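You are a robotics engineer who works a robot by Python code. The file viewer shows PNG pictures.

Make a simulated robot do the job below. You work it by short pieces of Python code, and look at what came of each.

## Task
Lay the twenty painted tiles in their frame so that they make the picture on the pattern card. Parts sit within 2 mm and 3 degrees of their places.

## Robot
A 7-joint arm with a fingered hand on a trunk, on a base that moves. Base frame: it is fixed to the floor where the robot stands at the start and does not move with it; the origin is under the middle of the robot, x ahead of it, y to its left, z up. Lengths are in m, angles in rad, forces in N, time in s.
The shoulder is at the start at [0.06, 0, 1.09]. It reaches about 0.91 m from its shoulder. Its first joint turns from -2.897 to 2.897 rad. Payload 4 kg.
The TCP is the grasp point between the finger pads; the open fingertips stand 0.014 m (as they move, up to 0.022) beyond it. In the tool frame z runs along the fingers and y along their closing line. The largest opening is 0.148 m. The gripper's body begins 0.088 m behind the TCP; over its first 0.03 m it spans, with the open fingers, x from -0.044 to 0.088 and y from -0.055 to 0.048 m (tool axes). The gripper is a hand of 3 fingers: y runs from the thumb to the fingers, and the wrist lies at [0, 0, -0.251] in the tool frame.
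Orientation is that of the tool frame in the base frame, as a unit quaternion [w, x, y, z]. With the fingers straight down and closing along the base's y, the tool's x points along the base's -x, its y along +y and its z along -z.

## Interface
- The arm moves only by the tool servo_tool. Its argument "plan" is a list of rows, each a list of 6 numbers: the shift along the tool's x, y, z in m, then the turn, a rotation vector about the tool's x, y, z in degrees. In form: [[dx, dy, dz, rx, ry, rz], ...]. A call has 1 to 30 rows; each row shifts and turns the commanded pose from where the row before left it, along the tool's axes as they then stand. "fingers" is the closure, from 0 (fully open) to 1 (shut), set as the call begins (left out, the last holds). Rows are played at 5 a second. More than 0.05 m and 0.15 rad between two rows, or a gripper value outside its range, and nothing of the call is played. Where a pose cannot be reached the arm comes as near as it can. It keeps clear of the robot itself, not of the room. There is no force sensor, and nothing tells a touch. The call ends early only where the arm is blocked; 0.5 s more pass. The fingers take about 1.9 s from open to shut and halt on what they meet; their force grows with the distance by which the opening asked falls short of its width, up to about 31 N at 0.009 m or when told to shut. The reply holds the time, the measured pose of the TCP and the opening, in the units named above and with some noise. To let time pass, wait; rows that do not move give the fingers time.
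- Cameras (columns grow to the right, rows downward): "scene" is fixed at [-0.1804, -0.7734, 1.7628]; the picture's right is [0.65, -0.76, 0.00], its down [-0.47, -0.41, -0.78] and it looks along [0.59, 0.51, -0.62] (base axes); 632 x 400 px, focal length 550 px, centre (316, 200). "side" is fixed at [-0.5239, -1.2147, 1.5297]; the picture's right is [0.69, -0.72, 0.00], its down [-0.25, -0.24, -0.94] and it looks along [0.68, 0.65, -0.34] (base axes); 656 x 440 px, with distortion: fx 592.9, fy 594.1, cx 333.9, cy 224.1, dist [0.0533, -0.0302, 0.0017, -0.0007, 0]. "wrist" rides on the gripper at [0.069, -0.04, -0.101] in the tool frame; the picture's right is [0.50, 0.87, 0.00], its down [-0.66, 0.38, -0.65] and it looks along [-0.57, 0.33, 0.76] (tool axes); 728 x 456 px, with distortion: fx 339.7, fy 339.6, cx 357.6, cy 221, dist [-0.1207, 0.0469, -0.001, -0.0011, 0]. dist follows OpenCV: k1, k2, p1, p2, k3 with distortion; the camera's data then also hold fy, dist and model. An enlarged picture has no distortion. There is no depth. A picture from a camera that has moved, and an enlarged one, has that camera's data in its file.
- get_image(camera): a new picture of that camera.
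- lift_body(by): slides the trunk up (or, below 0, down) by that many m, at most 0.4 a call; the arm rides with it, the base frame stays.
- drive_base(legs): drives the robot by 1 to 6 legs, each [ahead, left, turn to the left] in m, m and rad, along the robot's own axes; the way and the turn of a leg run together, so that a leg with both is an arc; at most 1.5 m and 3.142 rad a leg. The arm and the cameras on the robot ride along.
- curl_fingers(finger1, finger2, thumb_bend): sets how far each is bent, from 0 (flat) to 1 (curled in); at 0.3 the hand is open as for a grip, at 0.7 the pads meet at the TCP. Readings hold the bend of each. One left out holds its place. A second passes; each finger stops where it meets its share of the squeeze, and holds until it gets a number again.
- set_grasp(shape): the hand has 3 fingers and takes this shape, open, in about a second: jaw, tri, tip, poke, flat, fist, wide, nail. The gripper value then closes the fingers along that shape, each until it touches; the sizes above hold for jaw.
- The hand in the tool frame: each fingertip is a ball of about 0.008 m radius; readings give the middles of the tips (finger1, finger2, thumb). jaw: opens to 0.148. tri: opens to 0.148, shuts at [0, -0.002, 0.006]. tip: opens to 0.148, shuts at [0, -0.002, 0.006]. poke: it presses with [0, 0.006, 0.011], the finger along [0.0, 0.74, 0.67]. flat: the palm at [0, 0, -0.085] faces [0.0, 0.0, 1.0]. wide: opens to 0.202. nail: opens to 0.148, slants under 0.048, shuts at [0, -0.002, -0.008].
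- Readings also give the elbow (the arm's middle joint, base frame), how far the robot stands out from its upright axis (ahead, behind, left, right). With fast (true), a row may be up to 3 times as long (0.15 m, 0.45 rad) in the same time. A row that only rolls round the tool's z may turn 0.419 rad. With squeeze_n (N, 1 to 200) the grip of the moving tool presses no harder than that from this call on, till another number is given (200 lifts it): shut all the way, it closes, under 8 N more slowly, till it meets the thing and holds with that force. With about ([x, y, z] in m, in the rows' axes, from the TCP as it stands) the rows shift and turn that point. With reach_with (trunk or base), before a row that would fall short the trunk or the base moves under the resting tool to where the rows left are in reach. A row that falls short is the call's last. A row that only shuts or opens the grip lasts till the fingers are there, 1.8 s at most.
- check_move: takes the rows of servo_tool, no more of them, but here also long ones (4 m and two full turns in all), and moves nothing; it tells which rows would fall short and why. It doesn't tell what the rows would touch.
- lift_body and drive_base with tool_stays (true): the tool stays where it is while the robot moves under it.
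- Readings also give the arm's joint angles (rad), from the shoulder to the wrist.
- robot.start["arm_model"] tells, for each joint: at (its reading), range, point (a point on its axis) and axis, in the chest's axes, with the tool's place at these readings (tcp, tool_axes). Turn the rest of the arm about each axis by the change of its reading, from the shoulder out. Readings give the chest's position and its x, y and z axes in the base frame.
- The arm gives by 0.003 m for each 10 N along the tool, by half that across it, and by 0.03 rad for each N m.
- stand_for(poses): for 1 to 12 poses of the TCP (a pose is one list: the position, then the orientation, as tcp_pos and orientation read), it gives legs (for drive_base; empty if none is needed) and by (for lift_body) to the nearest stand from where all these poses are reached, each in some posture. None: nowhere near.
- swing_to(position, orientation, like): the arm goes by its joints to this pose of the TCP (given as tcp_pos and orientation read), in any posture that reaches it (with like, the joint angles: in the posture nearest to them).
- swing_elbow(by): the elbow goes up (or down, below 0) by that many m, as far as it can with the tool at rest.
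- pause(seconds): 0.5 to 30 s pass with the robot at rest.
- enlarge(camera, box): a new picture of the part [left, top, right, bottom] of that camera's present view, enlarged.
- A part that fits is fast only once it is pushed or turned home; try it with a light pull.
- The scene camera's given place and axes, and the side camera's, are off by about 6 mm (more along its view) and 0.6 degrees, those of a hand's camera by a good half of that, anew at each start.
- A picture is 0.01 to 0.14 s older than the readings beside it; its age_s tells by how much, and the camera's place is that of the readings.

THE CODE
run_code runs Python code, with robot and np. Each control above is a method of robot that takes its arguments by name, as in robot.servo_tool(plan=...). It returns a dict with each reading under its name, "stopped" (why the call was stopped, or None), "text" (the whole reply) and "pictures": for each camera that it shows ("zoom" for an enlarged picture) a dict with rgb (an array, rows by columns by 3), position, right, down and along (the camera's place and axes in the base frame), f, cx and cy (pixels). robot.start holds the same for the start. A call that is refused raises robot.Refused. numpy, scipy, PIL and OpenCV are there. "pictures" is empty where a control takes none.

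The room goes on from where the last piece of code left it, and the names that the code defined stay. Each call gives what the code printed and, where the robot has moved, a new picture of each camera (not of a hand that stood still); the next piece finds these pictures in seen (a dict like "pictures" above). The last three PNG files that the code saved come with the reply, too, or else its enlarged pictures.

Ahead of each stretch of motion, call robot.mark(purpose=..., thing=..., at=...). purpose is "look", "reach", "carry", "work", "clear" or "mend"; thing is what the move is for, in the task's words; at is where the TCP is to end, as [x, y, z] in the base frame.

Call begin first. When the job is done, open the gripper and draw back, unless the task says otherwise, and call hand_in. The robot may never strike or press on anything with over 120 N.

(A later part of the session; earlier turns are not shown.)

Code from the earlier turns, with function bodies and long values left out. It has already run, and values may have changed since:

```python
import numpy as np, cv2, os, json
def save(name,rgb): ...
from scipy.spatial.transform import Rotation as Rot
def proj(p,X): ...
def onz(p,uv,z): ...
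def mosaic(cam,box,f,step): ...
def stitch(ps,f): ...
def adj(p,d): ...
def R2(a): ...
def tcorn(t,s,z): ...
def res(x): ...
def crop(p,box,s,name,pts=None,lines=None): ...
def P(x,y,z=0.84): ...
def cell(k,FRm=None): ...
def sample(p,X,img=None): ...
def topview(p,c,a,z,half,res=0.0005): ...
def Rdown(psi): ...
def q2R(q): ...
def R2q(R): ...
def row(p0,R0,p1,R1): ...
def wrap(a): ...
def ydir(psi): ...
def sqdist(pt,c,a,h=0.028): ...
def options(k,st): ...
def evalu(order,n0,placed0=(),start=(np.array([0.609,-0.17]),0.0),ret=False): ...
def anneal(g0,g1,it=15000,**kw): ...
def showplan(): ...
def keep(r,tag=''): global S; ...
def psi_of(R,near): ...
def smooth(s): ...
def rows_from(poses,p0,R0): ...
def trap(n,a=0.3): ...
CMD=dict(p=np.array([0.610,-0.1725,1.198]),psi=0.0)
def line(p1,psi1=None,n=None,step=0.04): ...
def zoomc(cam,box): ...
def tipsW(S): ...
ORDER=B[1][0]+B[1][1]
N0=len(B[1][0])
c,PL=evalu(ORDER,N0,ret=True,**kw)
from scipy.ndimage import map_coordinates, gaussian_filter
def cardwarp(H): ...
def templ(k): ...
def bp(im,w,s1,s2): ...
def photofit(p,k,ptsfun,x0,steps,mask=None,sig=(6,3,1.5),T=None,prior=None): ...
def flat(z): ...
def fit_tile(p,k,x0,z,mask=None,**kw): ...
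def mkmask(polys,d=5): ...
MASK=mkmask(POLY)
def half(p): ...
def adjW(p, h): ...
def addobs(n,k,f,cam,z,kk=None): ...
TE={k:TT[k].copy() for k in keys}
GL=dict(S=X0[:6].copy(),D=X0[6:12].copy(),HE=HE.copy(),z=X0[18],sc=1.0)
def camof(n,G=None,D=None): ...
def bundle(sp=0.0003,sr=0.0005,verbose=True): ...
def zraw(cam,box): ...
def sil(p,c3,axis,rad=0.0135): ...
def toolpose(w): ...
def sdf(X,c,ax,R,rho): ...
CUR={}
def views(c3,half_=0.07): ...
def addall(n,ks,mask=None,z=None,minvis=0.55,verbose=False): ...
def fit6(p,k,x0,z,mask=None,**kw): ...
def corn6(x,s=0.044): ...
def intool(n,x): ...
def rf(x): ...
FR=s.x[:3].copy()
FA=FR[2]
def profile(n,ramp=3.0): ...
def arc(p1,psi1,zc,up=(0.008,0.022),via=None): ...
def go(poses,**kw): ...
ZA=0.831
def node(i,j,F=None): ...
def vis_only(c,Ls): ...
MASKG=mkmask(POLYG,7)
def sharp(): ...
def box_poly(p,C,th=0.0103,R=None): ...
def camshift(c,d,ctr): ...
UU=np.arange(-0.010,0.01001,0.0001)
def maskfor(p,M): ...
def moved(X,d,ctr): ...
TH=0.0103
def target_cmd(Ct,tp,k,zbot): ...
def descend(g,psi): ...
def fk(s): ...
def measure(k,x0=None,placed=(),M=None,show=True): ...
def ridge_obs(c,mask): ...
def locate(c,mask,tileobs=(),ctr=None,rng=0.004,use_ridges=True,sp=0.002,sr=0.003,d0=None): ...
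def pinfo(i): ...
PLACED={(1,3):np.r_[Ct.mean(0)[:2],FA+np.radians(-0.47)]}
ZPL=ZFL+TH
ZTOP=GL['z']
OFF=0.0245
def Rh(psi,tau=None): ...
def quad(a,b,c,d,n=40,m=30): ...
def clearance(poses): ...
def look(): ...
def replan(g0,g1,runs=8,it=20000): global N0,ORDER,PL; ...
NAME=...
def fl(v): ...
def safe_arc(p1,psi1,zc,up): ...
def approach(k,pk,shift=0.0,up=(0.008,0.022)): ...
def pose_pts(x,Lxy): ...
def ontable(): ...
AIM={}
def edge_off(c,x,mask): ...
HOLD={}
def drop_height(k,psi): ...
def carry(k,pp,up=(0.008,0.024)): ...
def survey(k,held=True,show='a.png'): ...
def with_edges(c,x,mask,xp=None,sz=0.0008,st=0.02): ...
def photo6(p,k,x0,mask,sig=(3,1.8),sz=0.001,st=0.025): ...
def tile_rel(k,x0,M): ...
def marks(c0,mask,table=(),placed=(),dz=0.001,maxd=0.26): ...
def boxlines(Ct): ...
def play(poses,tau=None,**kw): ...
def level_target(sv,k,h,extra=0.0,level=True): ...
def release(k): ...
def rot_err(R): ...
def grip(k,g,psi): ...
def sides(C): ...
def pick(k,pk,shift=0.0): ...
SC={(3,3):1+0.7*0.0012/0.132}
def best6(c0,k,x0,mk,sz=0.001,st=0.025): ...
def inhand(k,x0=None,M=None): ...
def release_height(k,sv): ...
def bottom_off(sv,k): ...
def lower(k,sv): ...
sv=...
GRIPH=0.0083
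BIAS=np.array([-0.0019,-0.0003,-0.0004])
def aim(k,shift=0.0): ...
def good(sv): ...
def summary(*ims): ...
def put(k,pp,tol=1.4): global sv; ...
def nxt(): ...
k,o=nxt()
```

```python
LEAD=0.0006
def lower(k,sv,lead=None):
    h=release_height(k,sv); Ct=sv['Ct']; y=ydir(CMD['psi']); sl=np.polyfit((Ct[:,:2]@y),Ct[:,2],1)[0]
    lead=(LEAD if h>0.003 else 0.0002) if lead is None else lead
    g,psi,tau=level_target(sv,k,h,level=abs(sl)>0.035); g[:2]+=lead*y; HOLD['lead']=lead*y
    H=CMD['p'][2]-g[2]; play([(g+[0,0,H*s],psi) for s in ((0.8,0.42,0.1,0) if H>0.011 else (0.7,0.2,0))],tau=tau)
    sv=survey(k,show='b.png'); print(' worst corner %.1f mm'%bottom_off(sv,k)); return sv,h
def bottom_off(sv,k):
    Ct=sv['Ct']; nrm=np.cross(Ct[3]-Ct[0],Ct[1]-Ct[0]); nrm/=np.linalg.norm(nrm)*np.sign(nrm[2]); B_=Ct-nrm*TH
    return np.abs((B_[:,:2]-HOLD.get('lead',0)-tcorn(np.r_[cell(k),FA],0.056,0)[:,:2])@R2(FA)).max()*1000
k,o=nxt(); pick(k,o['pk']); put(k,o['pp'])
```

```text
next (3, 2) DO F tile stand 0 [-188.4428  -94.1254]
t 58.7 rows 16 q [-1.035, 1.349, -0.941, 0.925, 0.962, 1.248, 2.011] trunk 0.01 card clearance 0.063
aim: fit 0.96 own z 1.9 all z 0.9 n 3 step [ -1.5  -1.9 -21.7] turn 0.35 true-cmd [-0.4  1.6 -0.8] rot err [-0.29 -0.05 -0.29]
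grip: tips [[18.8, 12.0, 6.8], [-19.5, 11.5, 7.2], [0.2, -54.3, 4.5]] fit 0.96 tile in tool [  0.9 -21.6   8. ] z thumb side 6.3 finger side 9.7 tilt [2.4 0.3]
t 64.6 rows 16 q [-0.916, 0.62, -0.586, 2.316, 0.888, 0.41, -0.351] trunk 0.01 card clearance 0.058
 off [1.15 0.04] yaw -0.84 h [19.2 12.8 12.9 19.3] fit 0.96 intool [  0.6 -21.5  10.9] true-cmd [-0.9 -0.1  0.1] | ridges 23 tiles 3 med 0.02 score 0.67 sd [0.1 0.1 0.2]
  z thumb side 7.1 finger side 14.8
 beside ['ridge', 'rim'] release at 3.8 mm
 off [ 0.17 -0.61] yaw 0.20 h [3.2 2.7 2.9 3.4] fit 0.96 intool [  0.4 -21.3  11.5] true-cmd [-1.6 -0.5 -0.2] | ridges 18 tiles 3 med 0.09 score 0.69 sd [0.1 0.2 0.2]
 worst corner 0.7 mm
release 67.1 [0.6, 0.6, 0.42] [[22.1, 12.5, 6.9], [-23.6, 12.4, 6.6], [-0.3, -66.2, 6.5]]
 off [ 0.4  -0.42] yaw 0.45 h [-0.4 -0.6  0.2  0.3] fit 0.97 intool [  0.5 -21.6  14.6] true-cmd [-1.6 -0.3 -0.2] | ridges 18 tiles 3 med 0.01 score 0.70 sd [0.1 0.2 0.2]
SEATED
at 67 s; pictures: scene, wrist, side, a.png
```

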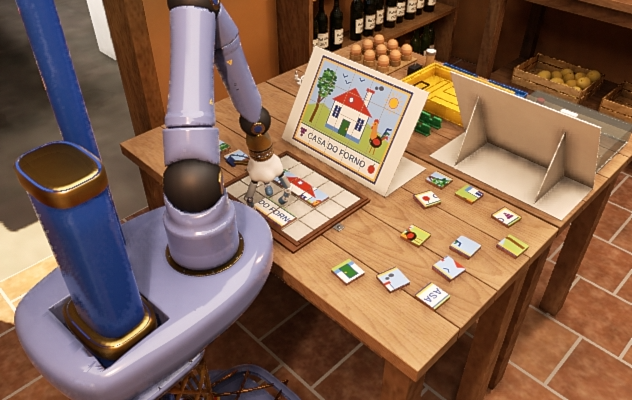

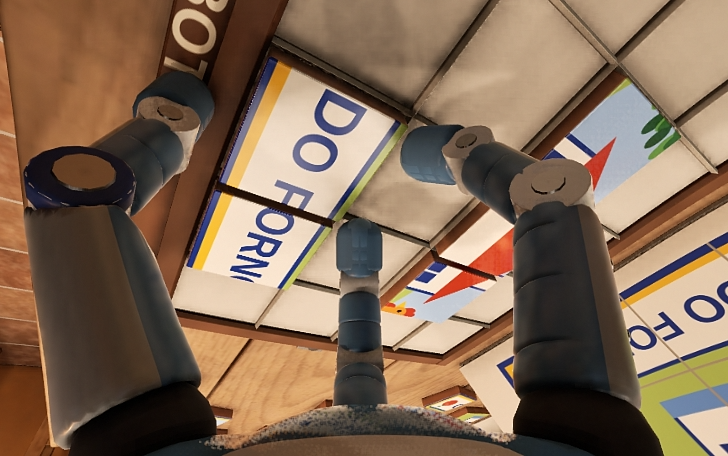

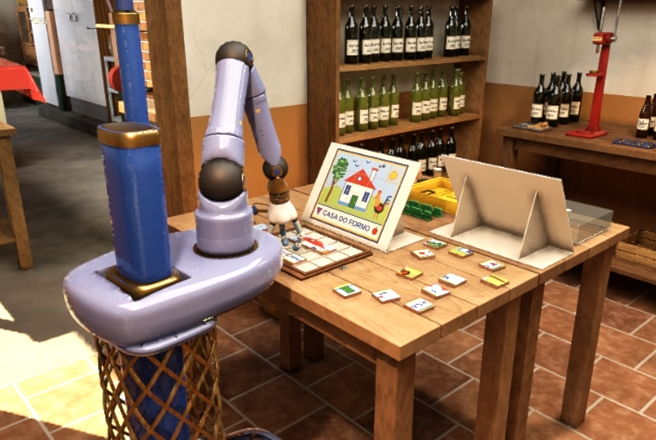

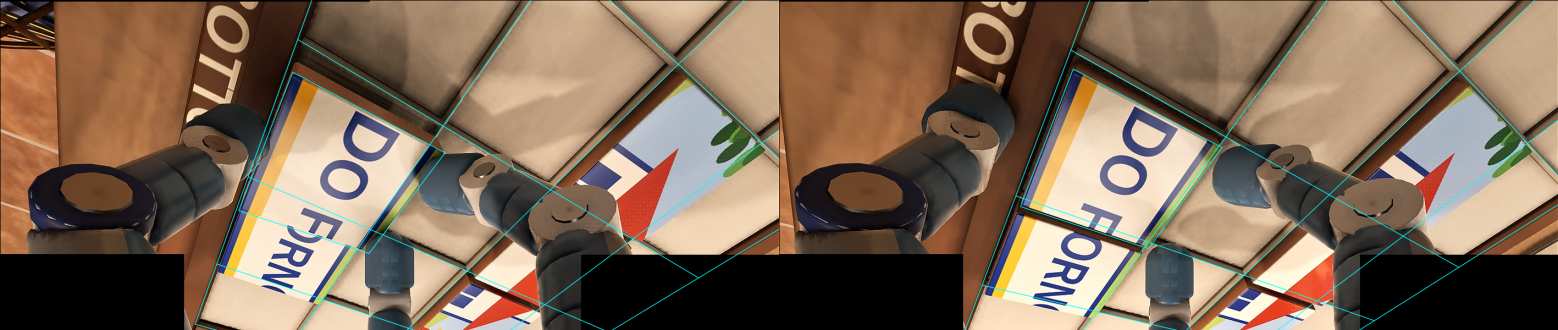

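```python
GRIPH=0.0072; TAU=np.radians(-0.7); THUMB=0.448; LEAD=0.0003; BIAS=np.array([-0.0016,-0.0003,-0.0004])
k,o=nxt(); pick(k,o['pk']); put(k,o['pp'])
```

```text
next (2, 2) door tile stand 0 [-101.0894   -4.1254]
t 69.8 rows 11 q [0.105, 0.627, -0.527, 2.318, 0.904, 0.393, -1.22] trunk 0.01 card clearance 0.222
aim: fit 0.96 own z 2.0 all z 1.8 n 0 step [  1.4   0.5 -21.6] turn 0.02 true-cmd [-3.1 -1.  -2.5] rot err [ 0.15 -0.12  0.18]
grip: tips [[18.5, 11.3, 6.4], [-17.7, 10.9, 5.9], [-0.3, -56.8, 5.9]] fit 0.94 tile in tool [ -0.2 -23.3   7.2] z thumb side 6.8 finger side 7.6 tilt [ 0.4 -0. ]
t 75.7 rows 16 q [-0.59, 0.614, -0.239, 2.157, 0.401, 0.4, -1.48] trunk 0.01 card clearance 0.168
 off [ 0.43 -1.18] yaw 0.38 h [18.1 17.7 16.1 16.5] fit 0.95 intool [  0.1 -24.2   7.8] true-cmd [-0.9 -0.7 -1. ] | ridges 28 tiles 2 med 0.02 score 0.69 sd [0.2 0.2 0.1]
  z thumb side 8.0 finger side 7.6
 beside ['ridge', 'ridge'] release at 1.6 mm
 off [0.4  0.37] yaw 0.23 h [4.1 4.  0.9 1. ] fit 0.96 intool [  0.3 -24.6   7.1] true-cmd [-0.2 -0.  -0.8] | ridges 23 tiles 2 med 0.01 score 0.74 sd [0.2 0.1 0.1]
 worst corner 0.9 mm
release 78.1 [0.6, 0.6, 0.42] [[22.5, 13.3, 6.1], [-23.0, 13.3, 6.1], [0.1, -65.1, 5.0]]
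 off [ 0.37 -0.52] yaw 0.49 h [1.  1.1 0.7 0.6] fit 0.95 intool [  0.8 -25.7   8.3] true-cmd [ 0.2  0.1 -1.2] | ridges 23 tiles 2 med 0.02 score 0.74 sd [0.2 0.1 0.1]
SEATED
at 78 s; pictures: scene, wrist, side, a.png
```

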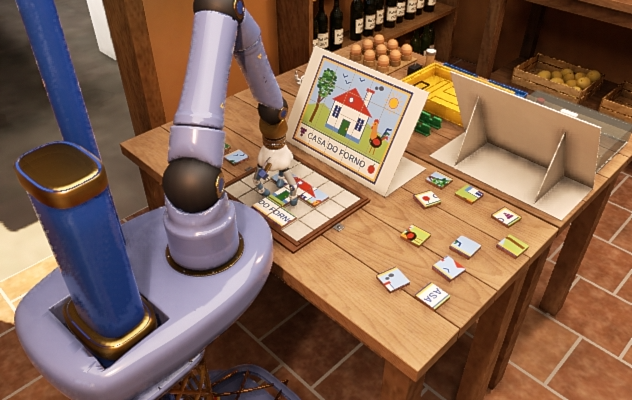

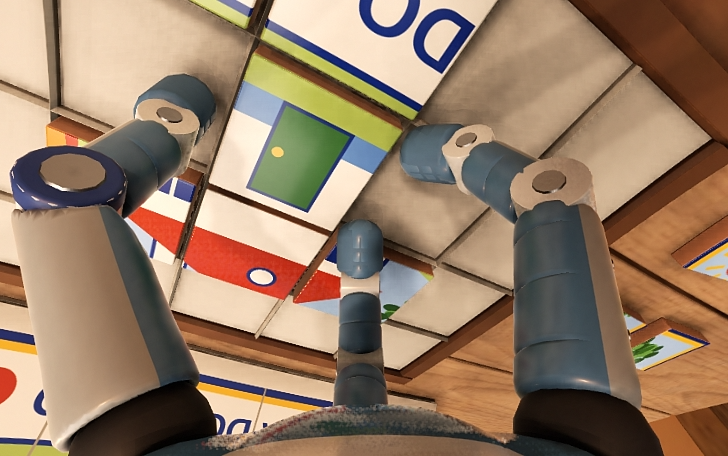

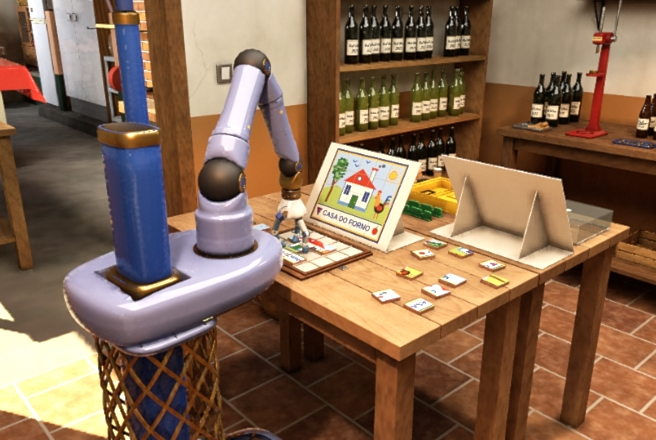

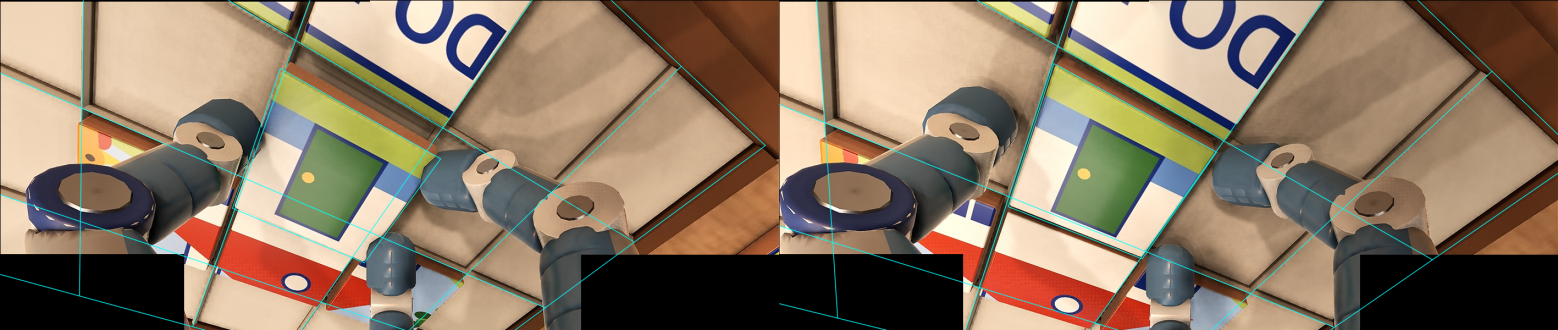

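```python
def release_height(k,sv):
    C=sv['C']; o=np.argsort(C[:,1]); tips=np.array(S['fingertips']); y=ydir(CMD['psi']-FA); d=(-int(round(y[0])),-int(round(y[1]))); h=0.0008; kinds=[]
    for s,zt_,zb,ex in ((1,C[o[2:],2].mean(),0.0088,0.001),(-1,C[o[:2],2].mean(),0.0070,0)):
        nb=(k[0]+s*d[0],k[1]+s*d[1]); kind='tile' if nb in PLACED else 'ridge' if 0<=nb[0]<4 and 0<=nb[1]<5 else 'rim'; kinds.append(kind)
        h=max(h,{'tile':0.0186,'rim':0.0131,'ridge':0.0108}[kind]+ex+0.0004-(TH+zt_-zb))
    print(' beside',kinds,'release at %.1f mm'%(h*1000)); return h
k,o=nxt(); pick(k,o['pk']); put(k,o['pp'])
```

```text
next (0, 2) tile with one bird stand 0 [ -10.2676 -184.1254]
t 81.6 rows 15 q [0.489, 0.932, -0.26, 1.473, 0.323, 0.784, -2.278] trunk 0.01 card clearance 0.124
aim: fit 0.98 own z 3.2 all z 2.1 n 2 step [ -2.3   1.3 -22.3] turn -0.16 true-cmd [ 0.6 -1.7 -1.2] rot err [ 0.3  -0.18  0.14]
grip: tips [[17.7, 9.9, 6.0], [-17.1, 10.1, 6.6], [-0.8, -58.3, 6.8]] fit 0.97 tile in tool [  0.5 -23.8   6.9] z thumb side 6.6 finger side 7.2 tilt [0.4 0.4]
t 89.6 rows 26 q [-0.836, 1.021, -0.899, 1.765, 1.011, 0.887, 1.108] trunk 0.01 card clearance 0.063
 off [-1.51  1.56] yaw -0.13 h [16.6 17.8 18.6 17.3] fit 0.93 intool [  0.2 -24.7   7.8] true-cmd [-2.8  0.5 -0.3] | ridges 16 tiles 4 med 0.07 score 0.62 sd [0.2 0.2 0.2]
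  z thumb side 7.8 finger side 7.9
 beside ['ridge', 'ridge'] release at 2.8 mm
 off [-0.01 -0.13] yaw -0.20 h [2.  3.4 4.5 3.1] fit 0.93 intool [  0.3 -24.7   7.5] true-cmd [-2.9  0.5 -0.2] | ridges 14 tiles 2 med 0.08 score 0.66 sd [0.3 0.2 0.2]
 worst corner 0.4 mm
release 91.7 [0.6, 0.6, 0.41] [[23.2, 13.1, 5.9], [-23.0, 13.3, 6.0], [-0.3, -66.5, 5.8]]
 off [0.23 0.58] yaw 0.05 h [1.2 1.2 1.2 1.2] fit 0.95 intool [  0.7 -25.2   9.9] true-cmd [-3.   0.8  0.1] | ridges 17 tiles 2 med 0.07 score 0.64 sd [0.2 0.2 0.2]
NOT SEATED?
at 92 s; pictures: scene, wrist, side, a.png
```

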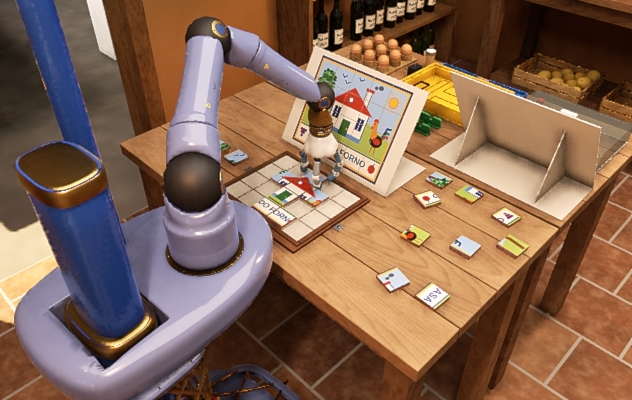

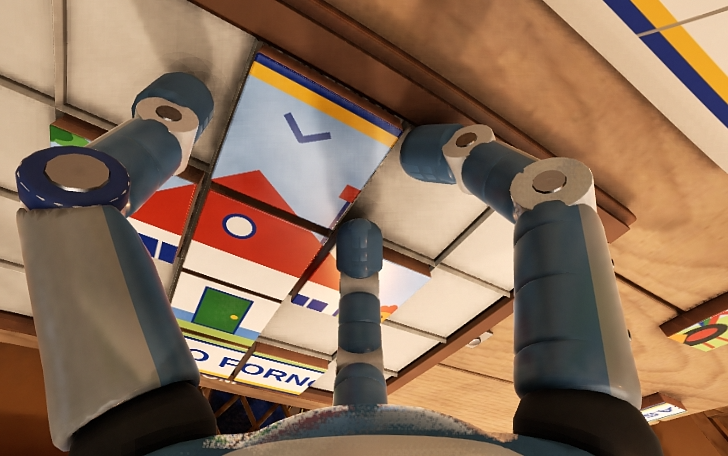

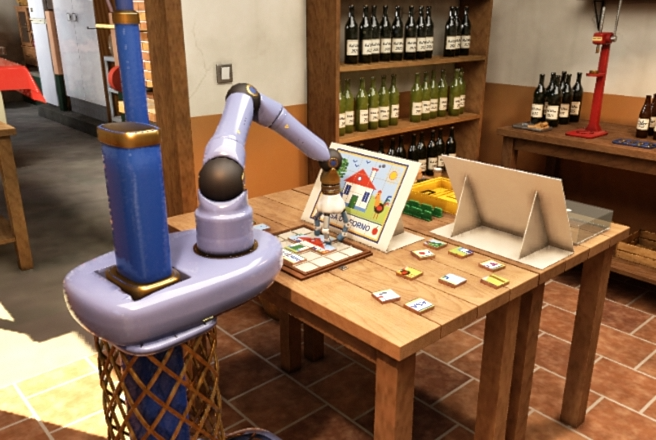

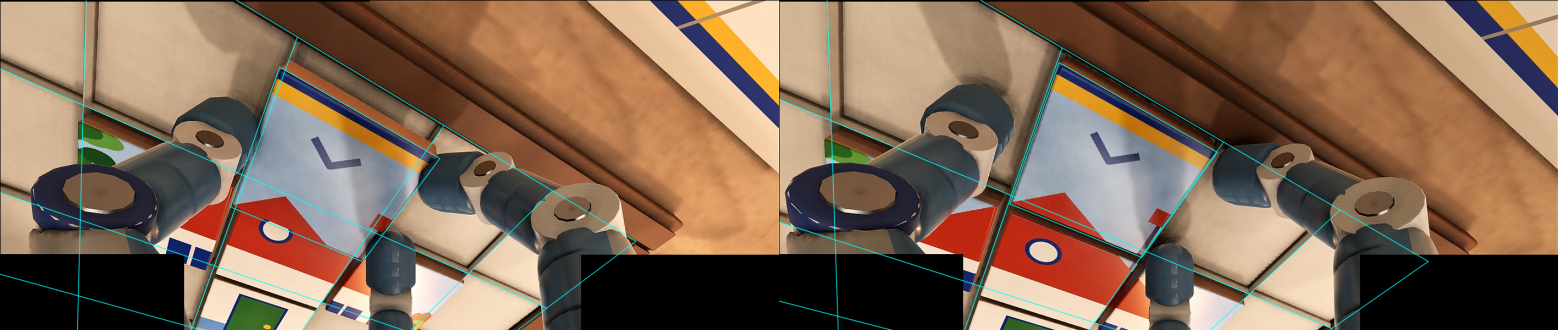

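```python
def cross(ks,show=True):
    vs=views(np.r_[FR[:2],ZPL],0.19); vs=[mosaic_adj('scene',[205,145,375,255]),mosaic_adj('side',[232,220,378,284])]
    for kk in ks:
        s=str(kk); obs=[]
        for c in vs:
            f=fit_tile(c,kk,np.r_[cell(kk),FA],ZPL,sig=(6,3)); d=(f['x'][:2]-cell(kk))@R2(FA)*1000; s+=' | %s yaw %.1f fit %.2f'%(d.round(1),np.degrees(f['x'][2]-FA),f['fit'])
        print(s)
    if show: save('a.png',cv2.resize(vs[1]['rgb'],None,fx=1.6,fy=1.6,interpolation=cv2.INTER_CUBIC))
    return vs
def mosaic_adj(cam,box):
    return adj(mosaic(cam,box,3300,(105,66)),GL['S']) if cam=='scene' else adj(mosaic(cam,box,3560,(109,73)),GL['D'])
vs=cross(list(PLACED)+[k])
```

```text
(1, 3) | [1.1 0.7] yaw -0.4 fit 0.95 | [1.6 1.1] yaw -0.5 fit 0.92
(1, 2) | [0.8 0.9] yaw -0.1 fit 0.99 | [1.4 1.4] yaw -0.1 fit 0.97
(3, 3) | [1.1 0.4] yaw 0.2 fit 1.00 | [1.6 0.9] yaw 0.2 fit 0.97
(1, 1) | [0.6 1.6] yaw 0.1 fit 1.00 | [1.1 2.1] yaw -0.1 fit 0.97
(3, 2) | [1.1 0.8] yaw 0.5 fit 1.00 | [-0.4  1.1] yaw 0.8 fit 0.35
(2, 2) | [1.7 0.6] yaw 0.2 fit 1.00 | [2.1 1.1] yaw 0.2 fit 0.99
(0, 2) | [0.5 1.2] yaw -0.9 fit 0.31 | [1.3 2.2] yaw -0.0 fit 0.29
at 92 s; pictures: a.png
```

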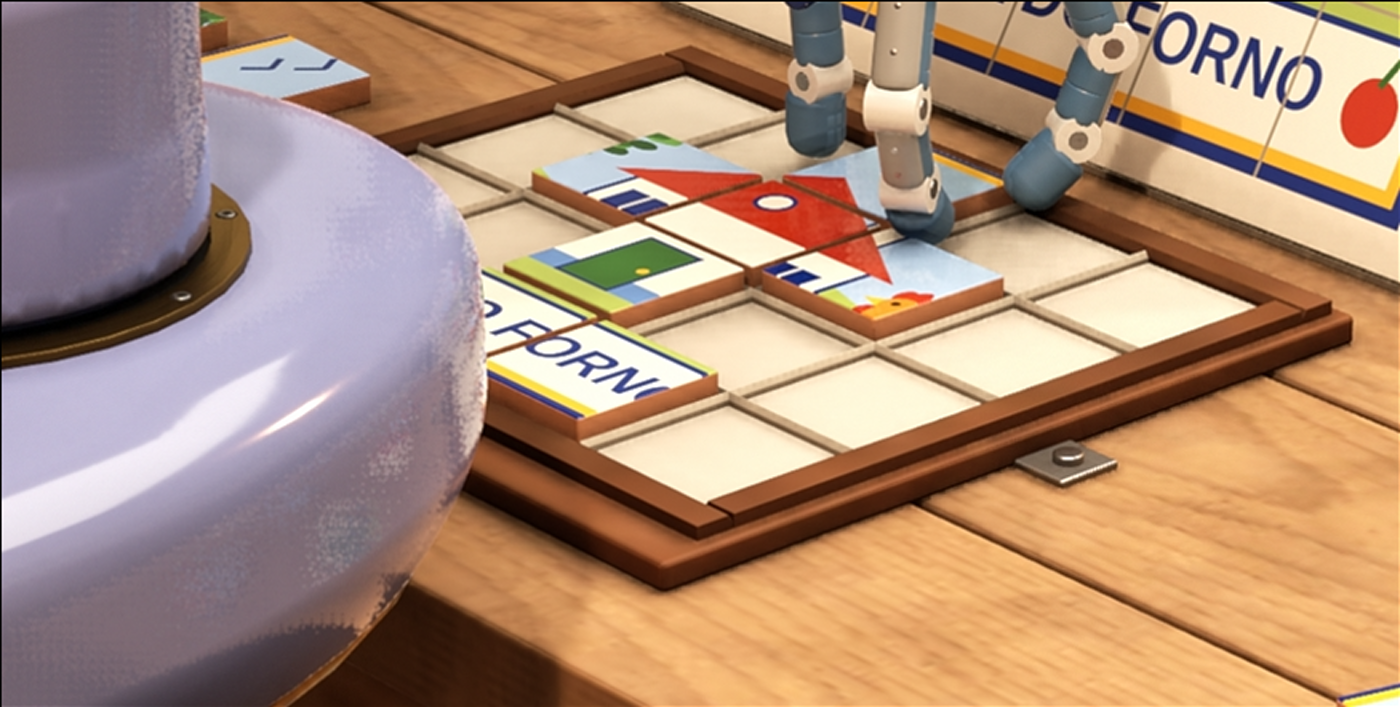

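```python
PLACED[k]=np.r_[cell(k)+R2(FA)@[-0.0003,0.0004],FA]; THUMB=0.451
def release(k):
    robot.mark(purpose='clear',thing=NAME[k],at=fl(CMD['p']))
    r=keep(robot.curl_fingers(finger1=0.60,finger2=0.60,thumb_bend=0.405),'curl'); print('release',r['time_s'],r['bend'],(np.array(r['fingertips'])*1000).round(1).tolist())
    sv=survey(k,held=False,show='c.png'); ok=np.abs(sv['off']).max()<1.2 and abs(sv['h'].mean())<1.6 and np.ptp(sv['h'])<1.5
    if ok:
        xy=onz(sv['c1'],proj(sv['c1'],sv['Ct'].mean(0)),ZPL)[0,:2]; off=np.clip((xy-cell(k))@R2(FA),-0.0006,0.0006)
        PLACED[k]=np.r_[cell(k)+R2(FA)@off,FA+np.radians(sv['yaw'])]
    print('SEATED' if ok else 'NOT SEATED?'); return sv,ok
k,o=nxt(); pick(k,o['pk']); put(k,o['pp'])
```

```text
next (3, 4) apple tile stand 0 [-204.1912  -94.1254]
Traceback (most recent call last):
  File "code60", line 11, in <module>
    k,o=nxt(); pick(k,o['pk']); put(k,o['pp'])
               ~~~~^^^^^^^^^^^
  File "code51", line 15, in pick
    approach(k,pk,shift); g,psi=aim(k,shift); grip(k,g,psi)
    ~~~~~~~~^^^^^^^^^^^^
  File "code41", line 16, in approach
    go(safe_arc(g,psi,0.876,up))
       ~~~~~~~~^^^^^^^^^^^^^^^^
  File "code41", line 11, in safe_arc
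    raise RuntimeError('no clear way')
RuntimeError: no clear way
at 92 s; pictures: none, as the robot has not moved
```

```python
def safe_arc(p1,psi1,zc,up):
    p0=CMD['p']; mid=(p0[:2]+np.array(p1[:2]))/2; sh=np.array(S['chest position'][:2])+[0.06,0]
    G=np.arange(-0.12,0.121,0.015); offs=sorted([(a,b) for a in G for b in G],key=lambda v:np.hypot(*v))
    for v in offs:
        ps=arc(p1,psi1,zc,up,via=mid+v); rs=[np.linalg.norm(p[:2]-sh) for p,a in ps]; lim=min(0.30,rs[0],rs[-1])-0.004
        if min(rs)>lim and max(rs)<max(0.63,rs[0],rs[-1])+0.002 and clearance(ps)>min(0.035,clearance([ps[0]])-0.003,clearance([ps[-1]])-0.003):
            if np.hypot(*v)>0.001: print(' bow',np.round(v,3))
            return ps
    raise RuntimeError('no clear way')
k,o=nxt(); pick(k,o['pk']); print(S['elbow'])
```

```text
next (3, 4) apple tile stand 0 [-204.1912  -94.1254]
 bow [-0.045 -0.09 ]
t 94.9 rows 13 q [-0.024, 1.368, -0.932, 0.845, 0.956, 1.26, 1.339] trunk 0.01 card clearance 0.039
aim: fit 0.95 own z -0.6 all z -0.6 n 0 step [ -1.   -0.3 -24.2] turn -0.18 true-cmd [-1.   0.1  0. ] rot err [-0.08 -0.11 -0.16]
grip: tips [[19.3, 13.5, 7.4], [-19.7, 12.9, 6.9], [-0.2, -55.0, 5.9]] fit 0.94 tile in tool [  0.3 -21.3   5.6] z thumb side 4.5 finger side 6.7 tilt [ 1.6 -0.1]
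[0.6242, -0.0864, 1.1752]
at 97 s; pictures: scene, wrist, side, a.png, b.png
```

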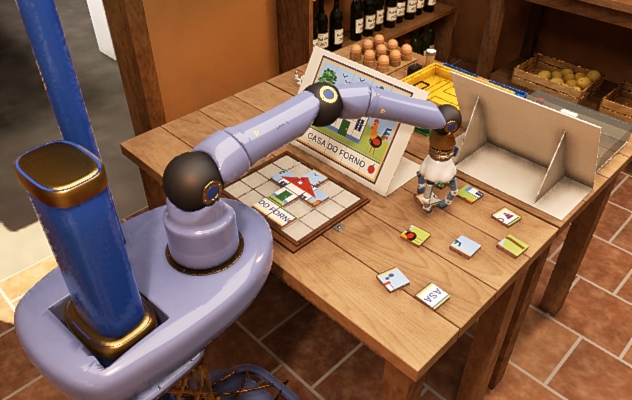

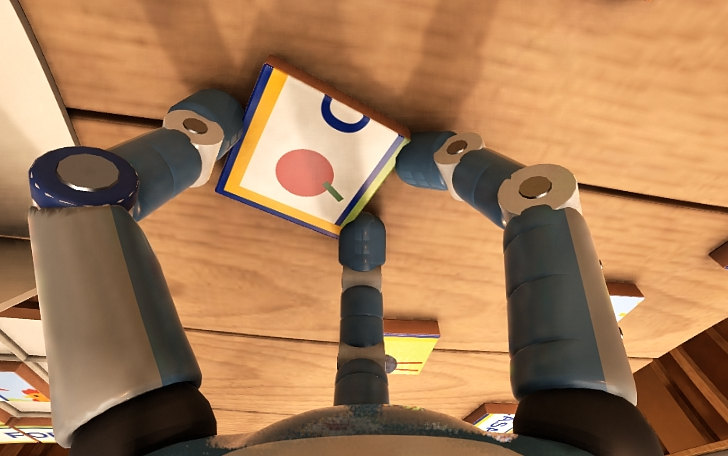

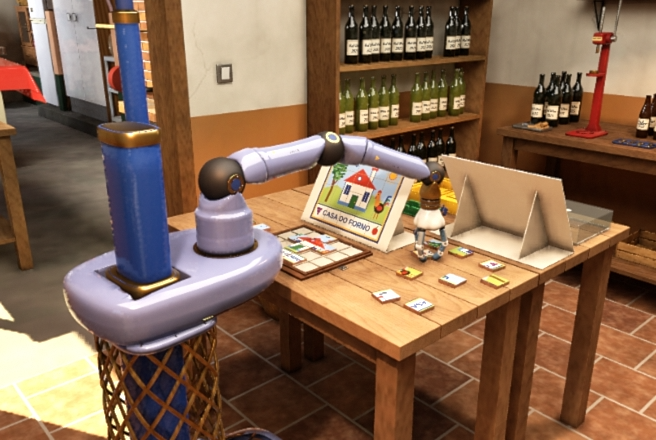

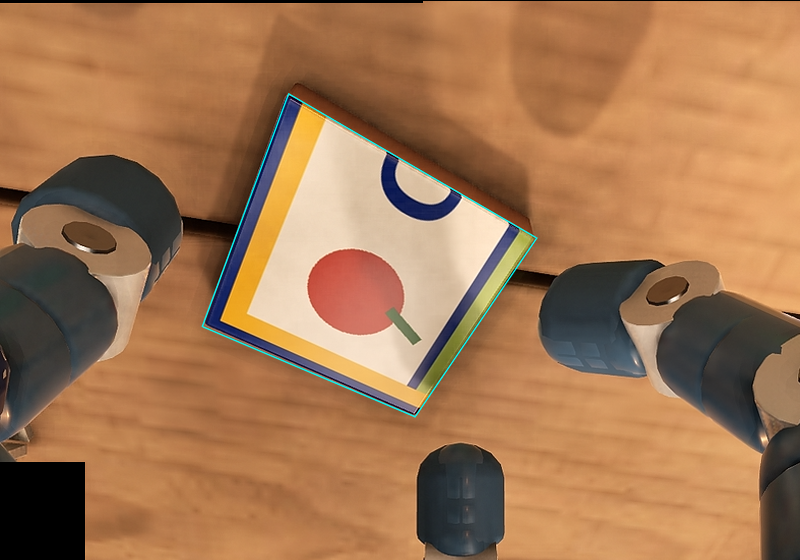

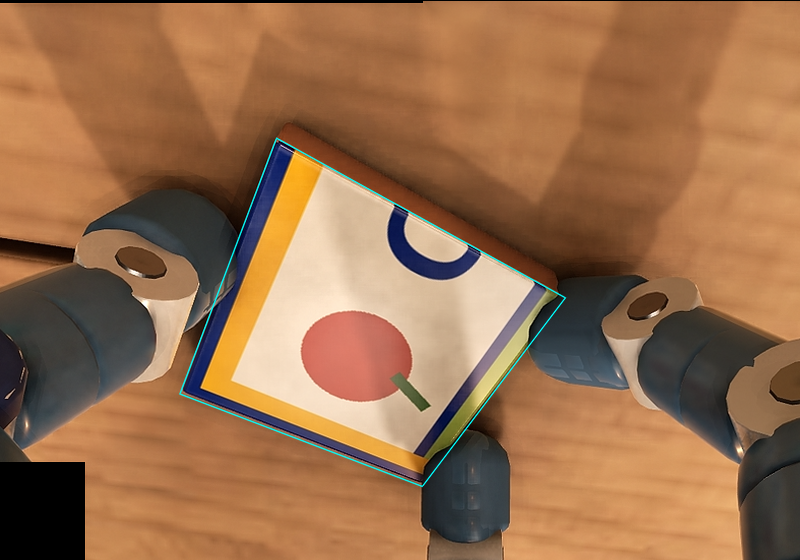

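```python
put(k,o['pp'])
```

```text
bow [ 0.    -0.075]
t 101.2 rows 18 q [-0.468, 0.555, -0.489, 2.429, 0.916, 0.318, -0.775] trunk 0.01 card clearance 0.039
 off [-1.51 -1.39] yaw -0.37 h [18.9 17.2 17.  18.6] fit 0.95 intool [  0.2 -21.5   5.9] true-cmd [-3.  -1.7 -0.7] | ridges 0 tiles 2 med 0.00 score 0.00 sd [0.3 0.2 0.5]
  z thumb side 4.7 finger side 7.0
 beside ['ridge', 'rim'] release at 5.5 mm
 off [ 1.38 -0.12] yaw 0.20 h [4.9 3.4 3.3 4.8] fit 0.95 intool [  0.3 -21.4   5.8] true-cmd [-2.1 -1.8 -2.2] | ridges 3 tiles 2 med 0.02 score 0.67 sd [0.3 0.2 0.5]
 worst corner 0.9 mm
release 103.2 [0.6, 0.6, 0.41] [[22.7, 13.3, 6.6], [-22.1, 12.9, 6.0], [-0.1, -65.2, 6.6]]
 off [ 0.15 -0.01] yaw 0.16 h [-0.3 -0.6 -0.4 -0.1] fit 0.97 intool [  0.3 -22.9  10.5] true-cmd [-2.  -1.7 -1.9] | ridges 3 tiles 2 med 0.08 score 0.67 sd [0.3 0.2 0.5]
SEATED
at 103 s; pictures: scene, wrist, side, a.png
```

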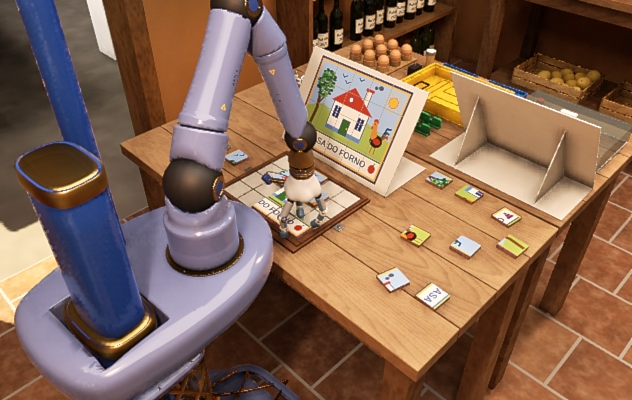

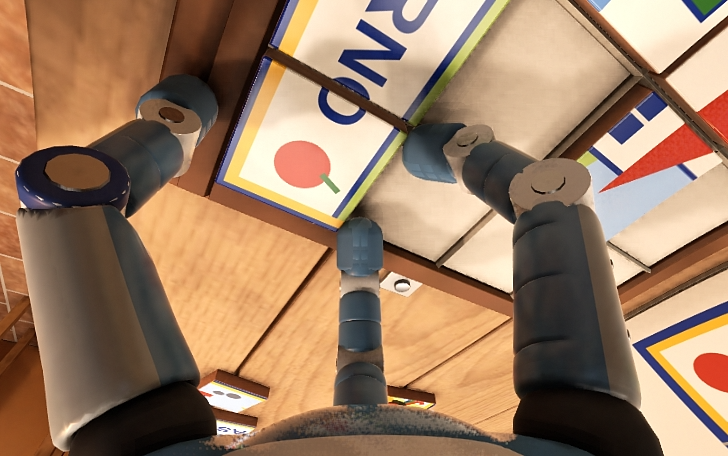

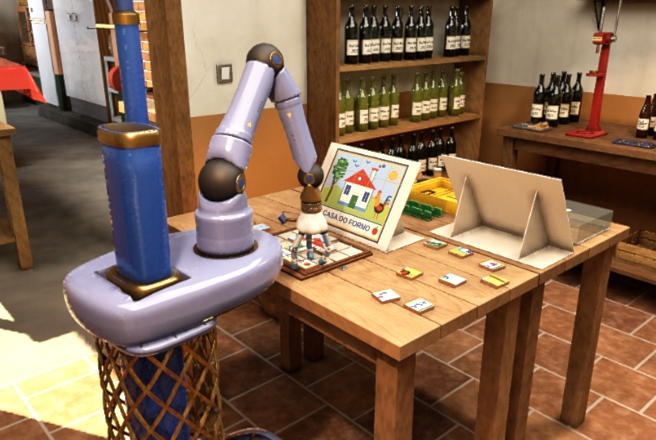

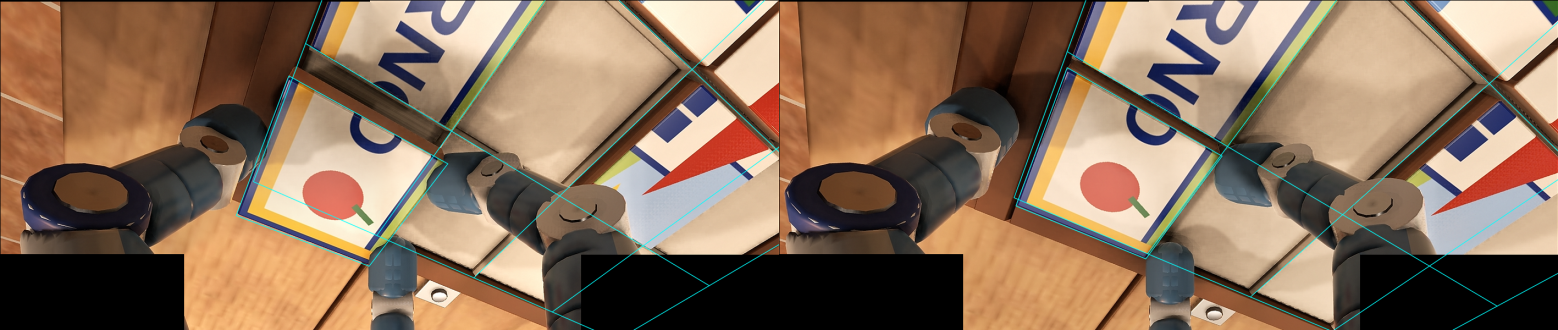

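```python
def ridge_obs(c,mask):
    img=np.log(c['rgb'].astype(np.float32).mean(2)+25); mk=mask.astype(np.float32); segs=[]; Rf=R2(FR[2]); AA=(0.15,0.29,0.43,0.57,0.71,0.85)
    cand=[(node(i,j+a),Rf@[0,-1],Rf@[1,0],(i==0)-(i==4)) for i in range(5) for j in range(5) for a in AA]+[(node(i+a,j),Rf@[1,0],Rf@[0,1],(j==5)-(j==0)) for j in range(6) for i in range(4) for a in AA]
    for m,t,nn,rim in cand:
        d=np.r_[m,ZA]-c['position']
        if d@c['along']<0.55*np.linalg.norm(d) or np.linalg.norm(d)>0.26: continue
        tt=np.linspace(-0.004,0.004,21); X=np.dstack([m+tt[:,None,None]*t+UU[None,:,None]*nn,np.full((21,len(UU)),ZA)])
        uc=(c['position'][:2]-m)@nn; H=c['position'][2]-ZA; sg=np.sign(uc); f=lambda u,h:u+(uc-u)*h/(H+h)
        if rim and (sg!=rim or abs(uc)<0.02): continue
        rr=(UU*sg>(0.0005 if rim else -0.001))&(UU*sg<abs(f(sg*0.0015,0.0037))+0.002)
        if sample(c,X[:,rr],mk).min()<0.99: continue
        val=sample(c,X,mk).min(0)>0.99
        pr=sample(c,X,img).mean(0); gs=-sg*gaussian_filter(pr,1.5,order=1)*val
        gs=gs-0.6*gaussian_filter(gs,7); gs=np.sign(gs)*np.sqrt(np.abs(gs)/(np.abs(gs[40:-40]).max()+1e-9)); I=lambda g,e:np.interp(UU+e,UU,g)
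        eb,es,fs=f(sg*0.0015,0.0037),f(sg*0.0015,0.0022),f(-sg*0.0015,0.0022)
        wall=abs(eb-es)>0.0004; far=fs*sg<-0.0004; backed=not val[(UU*sg>-0.003)&(UU*sg<0)].all()
        if rim: sc=1.8*I(-gs,eb)
        else: sc=I(-gs,eb)+(0.7*I(gs,es) if wall else 0)+(I(np.abs(gs),0)*0.8+0.6*I(np.abs(gs),fs) if far else 0.9*I(np.abs(gs),0) if backed else 1.3*I(np.maximum(gs,-0.3*gs),0))
        segs.append(dict(m=m,t=t,n=nn,sc=np.maximum(sc,0)/3,k=uc/H,rim=rim))
    return segs
sv=survey(k,held=False)
c1=sv['c1']; 
for ob in sv['info']['robs']:
    X=onz(c1,ob[0],ZA)[0,:2]; print(((ob[1]-FR[:2])@R2(FA)*1000).round(),round((X-ob[1])@ob[2]*1000,2),round(ob[3],2),end=' | ')
def lower(k,sv,lead=None):
    h=release_height(k,sv); Ct=sv['Ct']; y=ydir(CMD['psi']); sl=np.polyfit((Ct[:,:2]@y),Ct[:,2],1)[0]
    defl=np.array(S['fingertips'])[:2,1].mean()-0.0105
    lead=np.clip(0.0004+0.3*defl,0.0002,0.0011)*(1 if h>0.0045 else 0.4) if lead is None else lead
    g,psi,tau=level_target(sv,k,h,level=abs(sl)>0.035); g[:2]+=lead*y; HOLD['lead']=lead*y
    H=CMD['p'][2]-g[2]; play([(g+[0,0,H*s],psi) for s in ((0.8,0.42,0.1,0) if H>0.011 else (0.7,0.2,0))],tau=tau)
    sv=survey(k,show='b.png'); print(' lead %.1f worst corner %.1f mm'%(lead*1000,bottom_off(sv,k))); return sv,h
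```

```text
off [0.05 0.12] yaw 0.13 h [-0.1 -0.4 -0.2  0.1] fit 0.96 intool [  0.3 -22.9  10.5] true-cmd [-2.1 -1.6 -1.7] | ridges 17 tiles 2 med 0.02 score 0.62 sd [0.2 0.2 0.3]
[  0. -39.] -0.1 0.62 | [  0. -47.] -0.0 0.62 | [  0. -56.] -0.0 0.62 | [ -0. -64.] -0.0 0.62 | [   0. -124.] -0.11 0.63 | [   0. -133.] -0.01 0.68 | [   0. -141.] -0.01 0.69 | [-34. -30.] -0.09 0.6 | [-26. -30.] -0.09 0.63 | [-17. -30.] -0.09 0.64 | [ -9. -30.] -0.1 0.62 | [ -17. -150.] -0.02 0.59 | [  -9. -150.] -0.02 0.59 | [   9. -150.] -0.02 0.6 | [  17. -150.] -0.01 0.6 | [  26. -150.] -0.01 0.59 | [  34. -150.] 0.09 0.6 |
at 103 s; pictures: a.png
```

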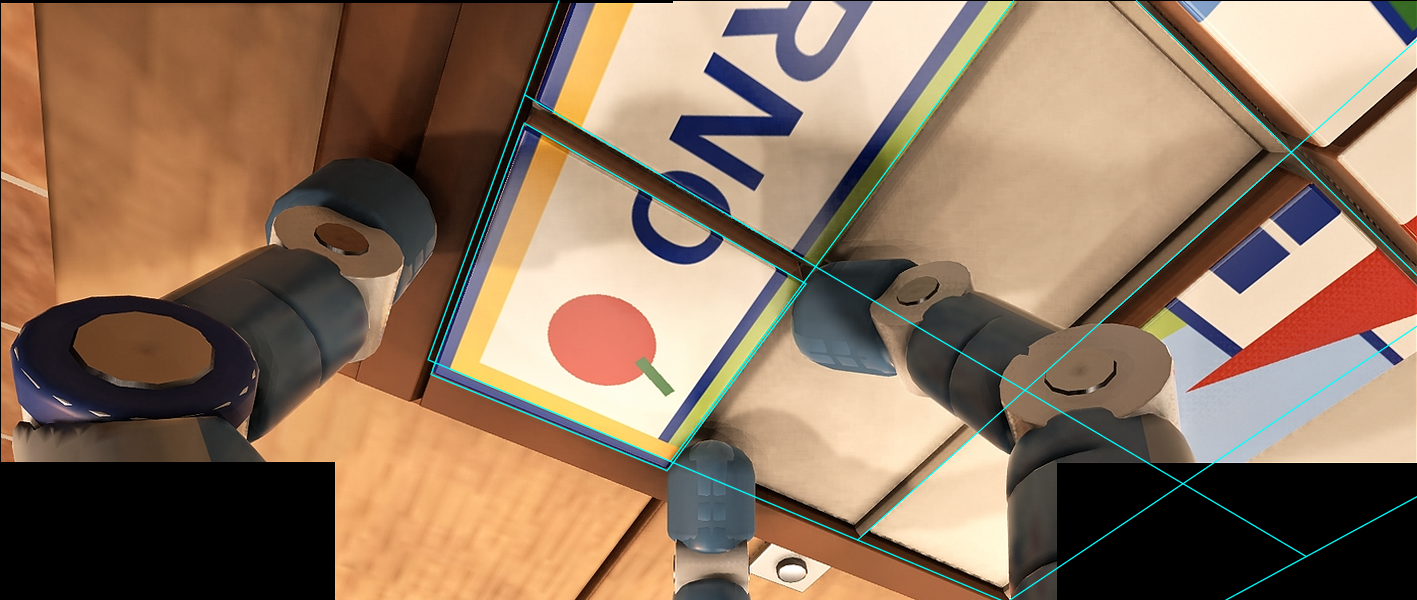

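```python
GRIPH=0.0075; BIAS=np.array([-0.0018,-0.0005,-0.0006])
k,o=nxt(); pick(k,o['pk']); put(k,o['pp'])
```

```text
next (1, 4) rooster tail tile stand 0 [-182.7788  -94.1254]
t 106.8 rows 15 q [0.278, 1.344, -0.902, 0.895, 0.939, 1.225, 0.635] trunk 0.01 card clearance 0.134
aim: fit 0.93 own z 1.7 all z 0.4 n 2 step [  2.1  -0.  -23.9] turn 0.43 true-cmd [-3.6 -0.5  0.6] rot err [ 0.06 -0.09 -0.23]
grip: tips [[18.8, 12.7, 6.2], [-18.7, 11.7, 5.4], [-0.5, -55.9, 5.2]] fit 0.85 tile in tool [ -0.3 -22.6   6.3] z thumb side 5.5 finger side 7.0 tilt [ 0.8 -0.7]
t 112.4 rows 15 q [-0.496, 0.782, -0.618, 1.986, 0.785, 0.616, -0.59] trunk 0.01 card clearance 0.077
 off [ 0.17 -0.03] yaw -0.31 h [18.9 18.  17.7 18.6] fit 0.95 intool [ -0.1 -22.9   6. ] true-cmd [-1.4 -0.8 -1. ] | ridges 15 tiles 1 med 0.01 score 0.60 sd [0.2 0.2 0.2]
  z thumb side 5.2 finger side 6.8
 beside ['ridge', 'ridge'] release at 3.9 mm
 off [ 0.71 -0.67] yaw 0.12 h [5.2 3.7 3.1 4.6] fit 0.95 intool [  0.1 -22.9   5.7] true-cmd [-1.  -1.7 -1.1] | ridges 18 tiles 1 med 0.01 score 0.60 sd [0.2 0.1 0.1]
 lead 0.2 worst corner 0.6 mm
release 114.8 [0.6, 0.6, 0.41] [[22.9, 13.2, 6.1], [-22.7, 12.8, 4.8], [0.0, -66.3, 6.5]]
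 off [-0.52  0.  ] yaw -0.31 h [1.7 0.7 0.  1.1] fit 0.96 intool [  0.7 -24.    9.2] true-cmd [-1.1 -1.6 -0.8] | ridges 18 tiles 1 med 0.00 score 0.61 sd [0.2 0.1 0.1]
NOT SEATED?
at 115 s; pictures: scene, wrist, side, a.png
```

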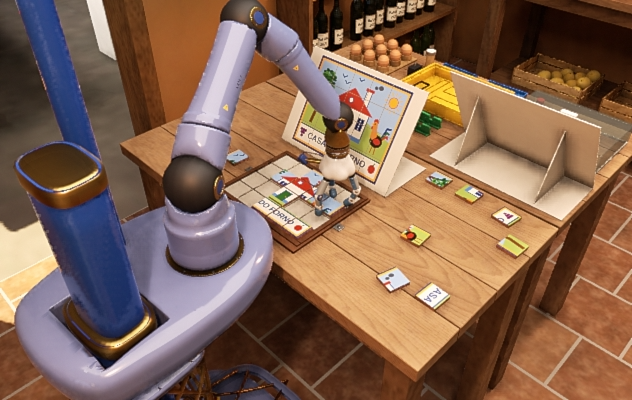

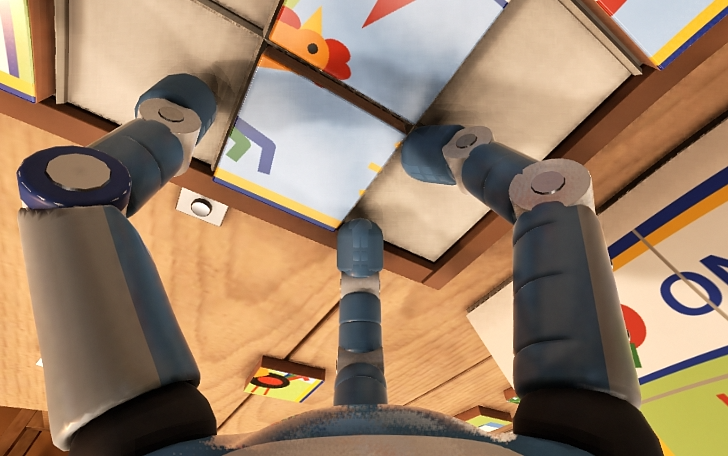

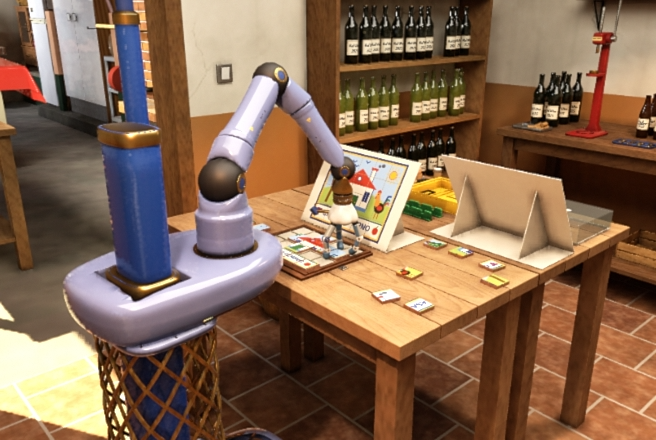

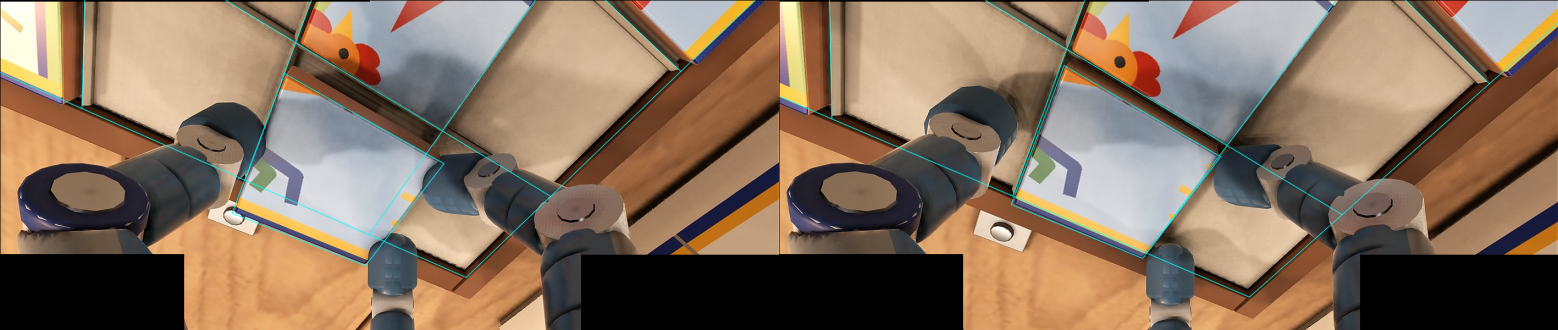

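```python
def check(k,off=(0.0011,0.0010,0.0003)):
    a,b=views(np.r_[cell(k),ZPL],0.075); ls=[tcorn(np.r_[cell(kk)+np.array(off[:2]),FA],0.056,ZPL+off[2])[[0,1,2,3,0]] for kk in set(list(PLACED)+[k])]
    crop(a,(0,0,632,400),1.7,'a.png',lines=ls); crop(b,(0,0,656,440),1.7,'b.png')
check(k)
```

```text
at 115 s; pictures: a.png, b.png
```

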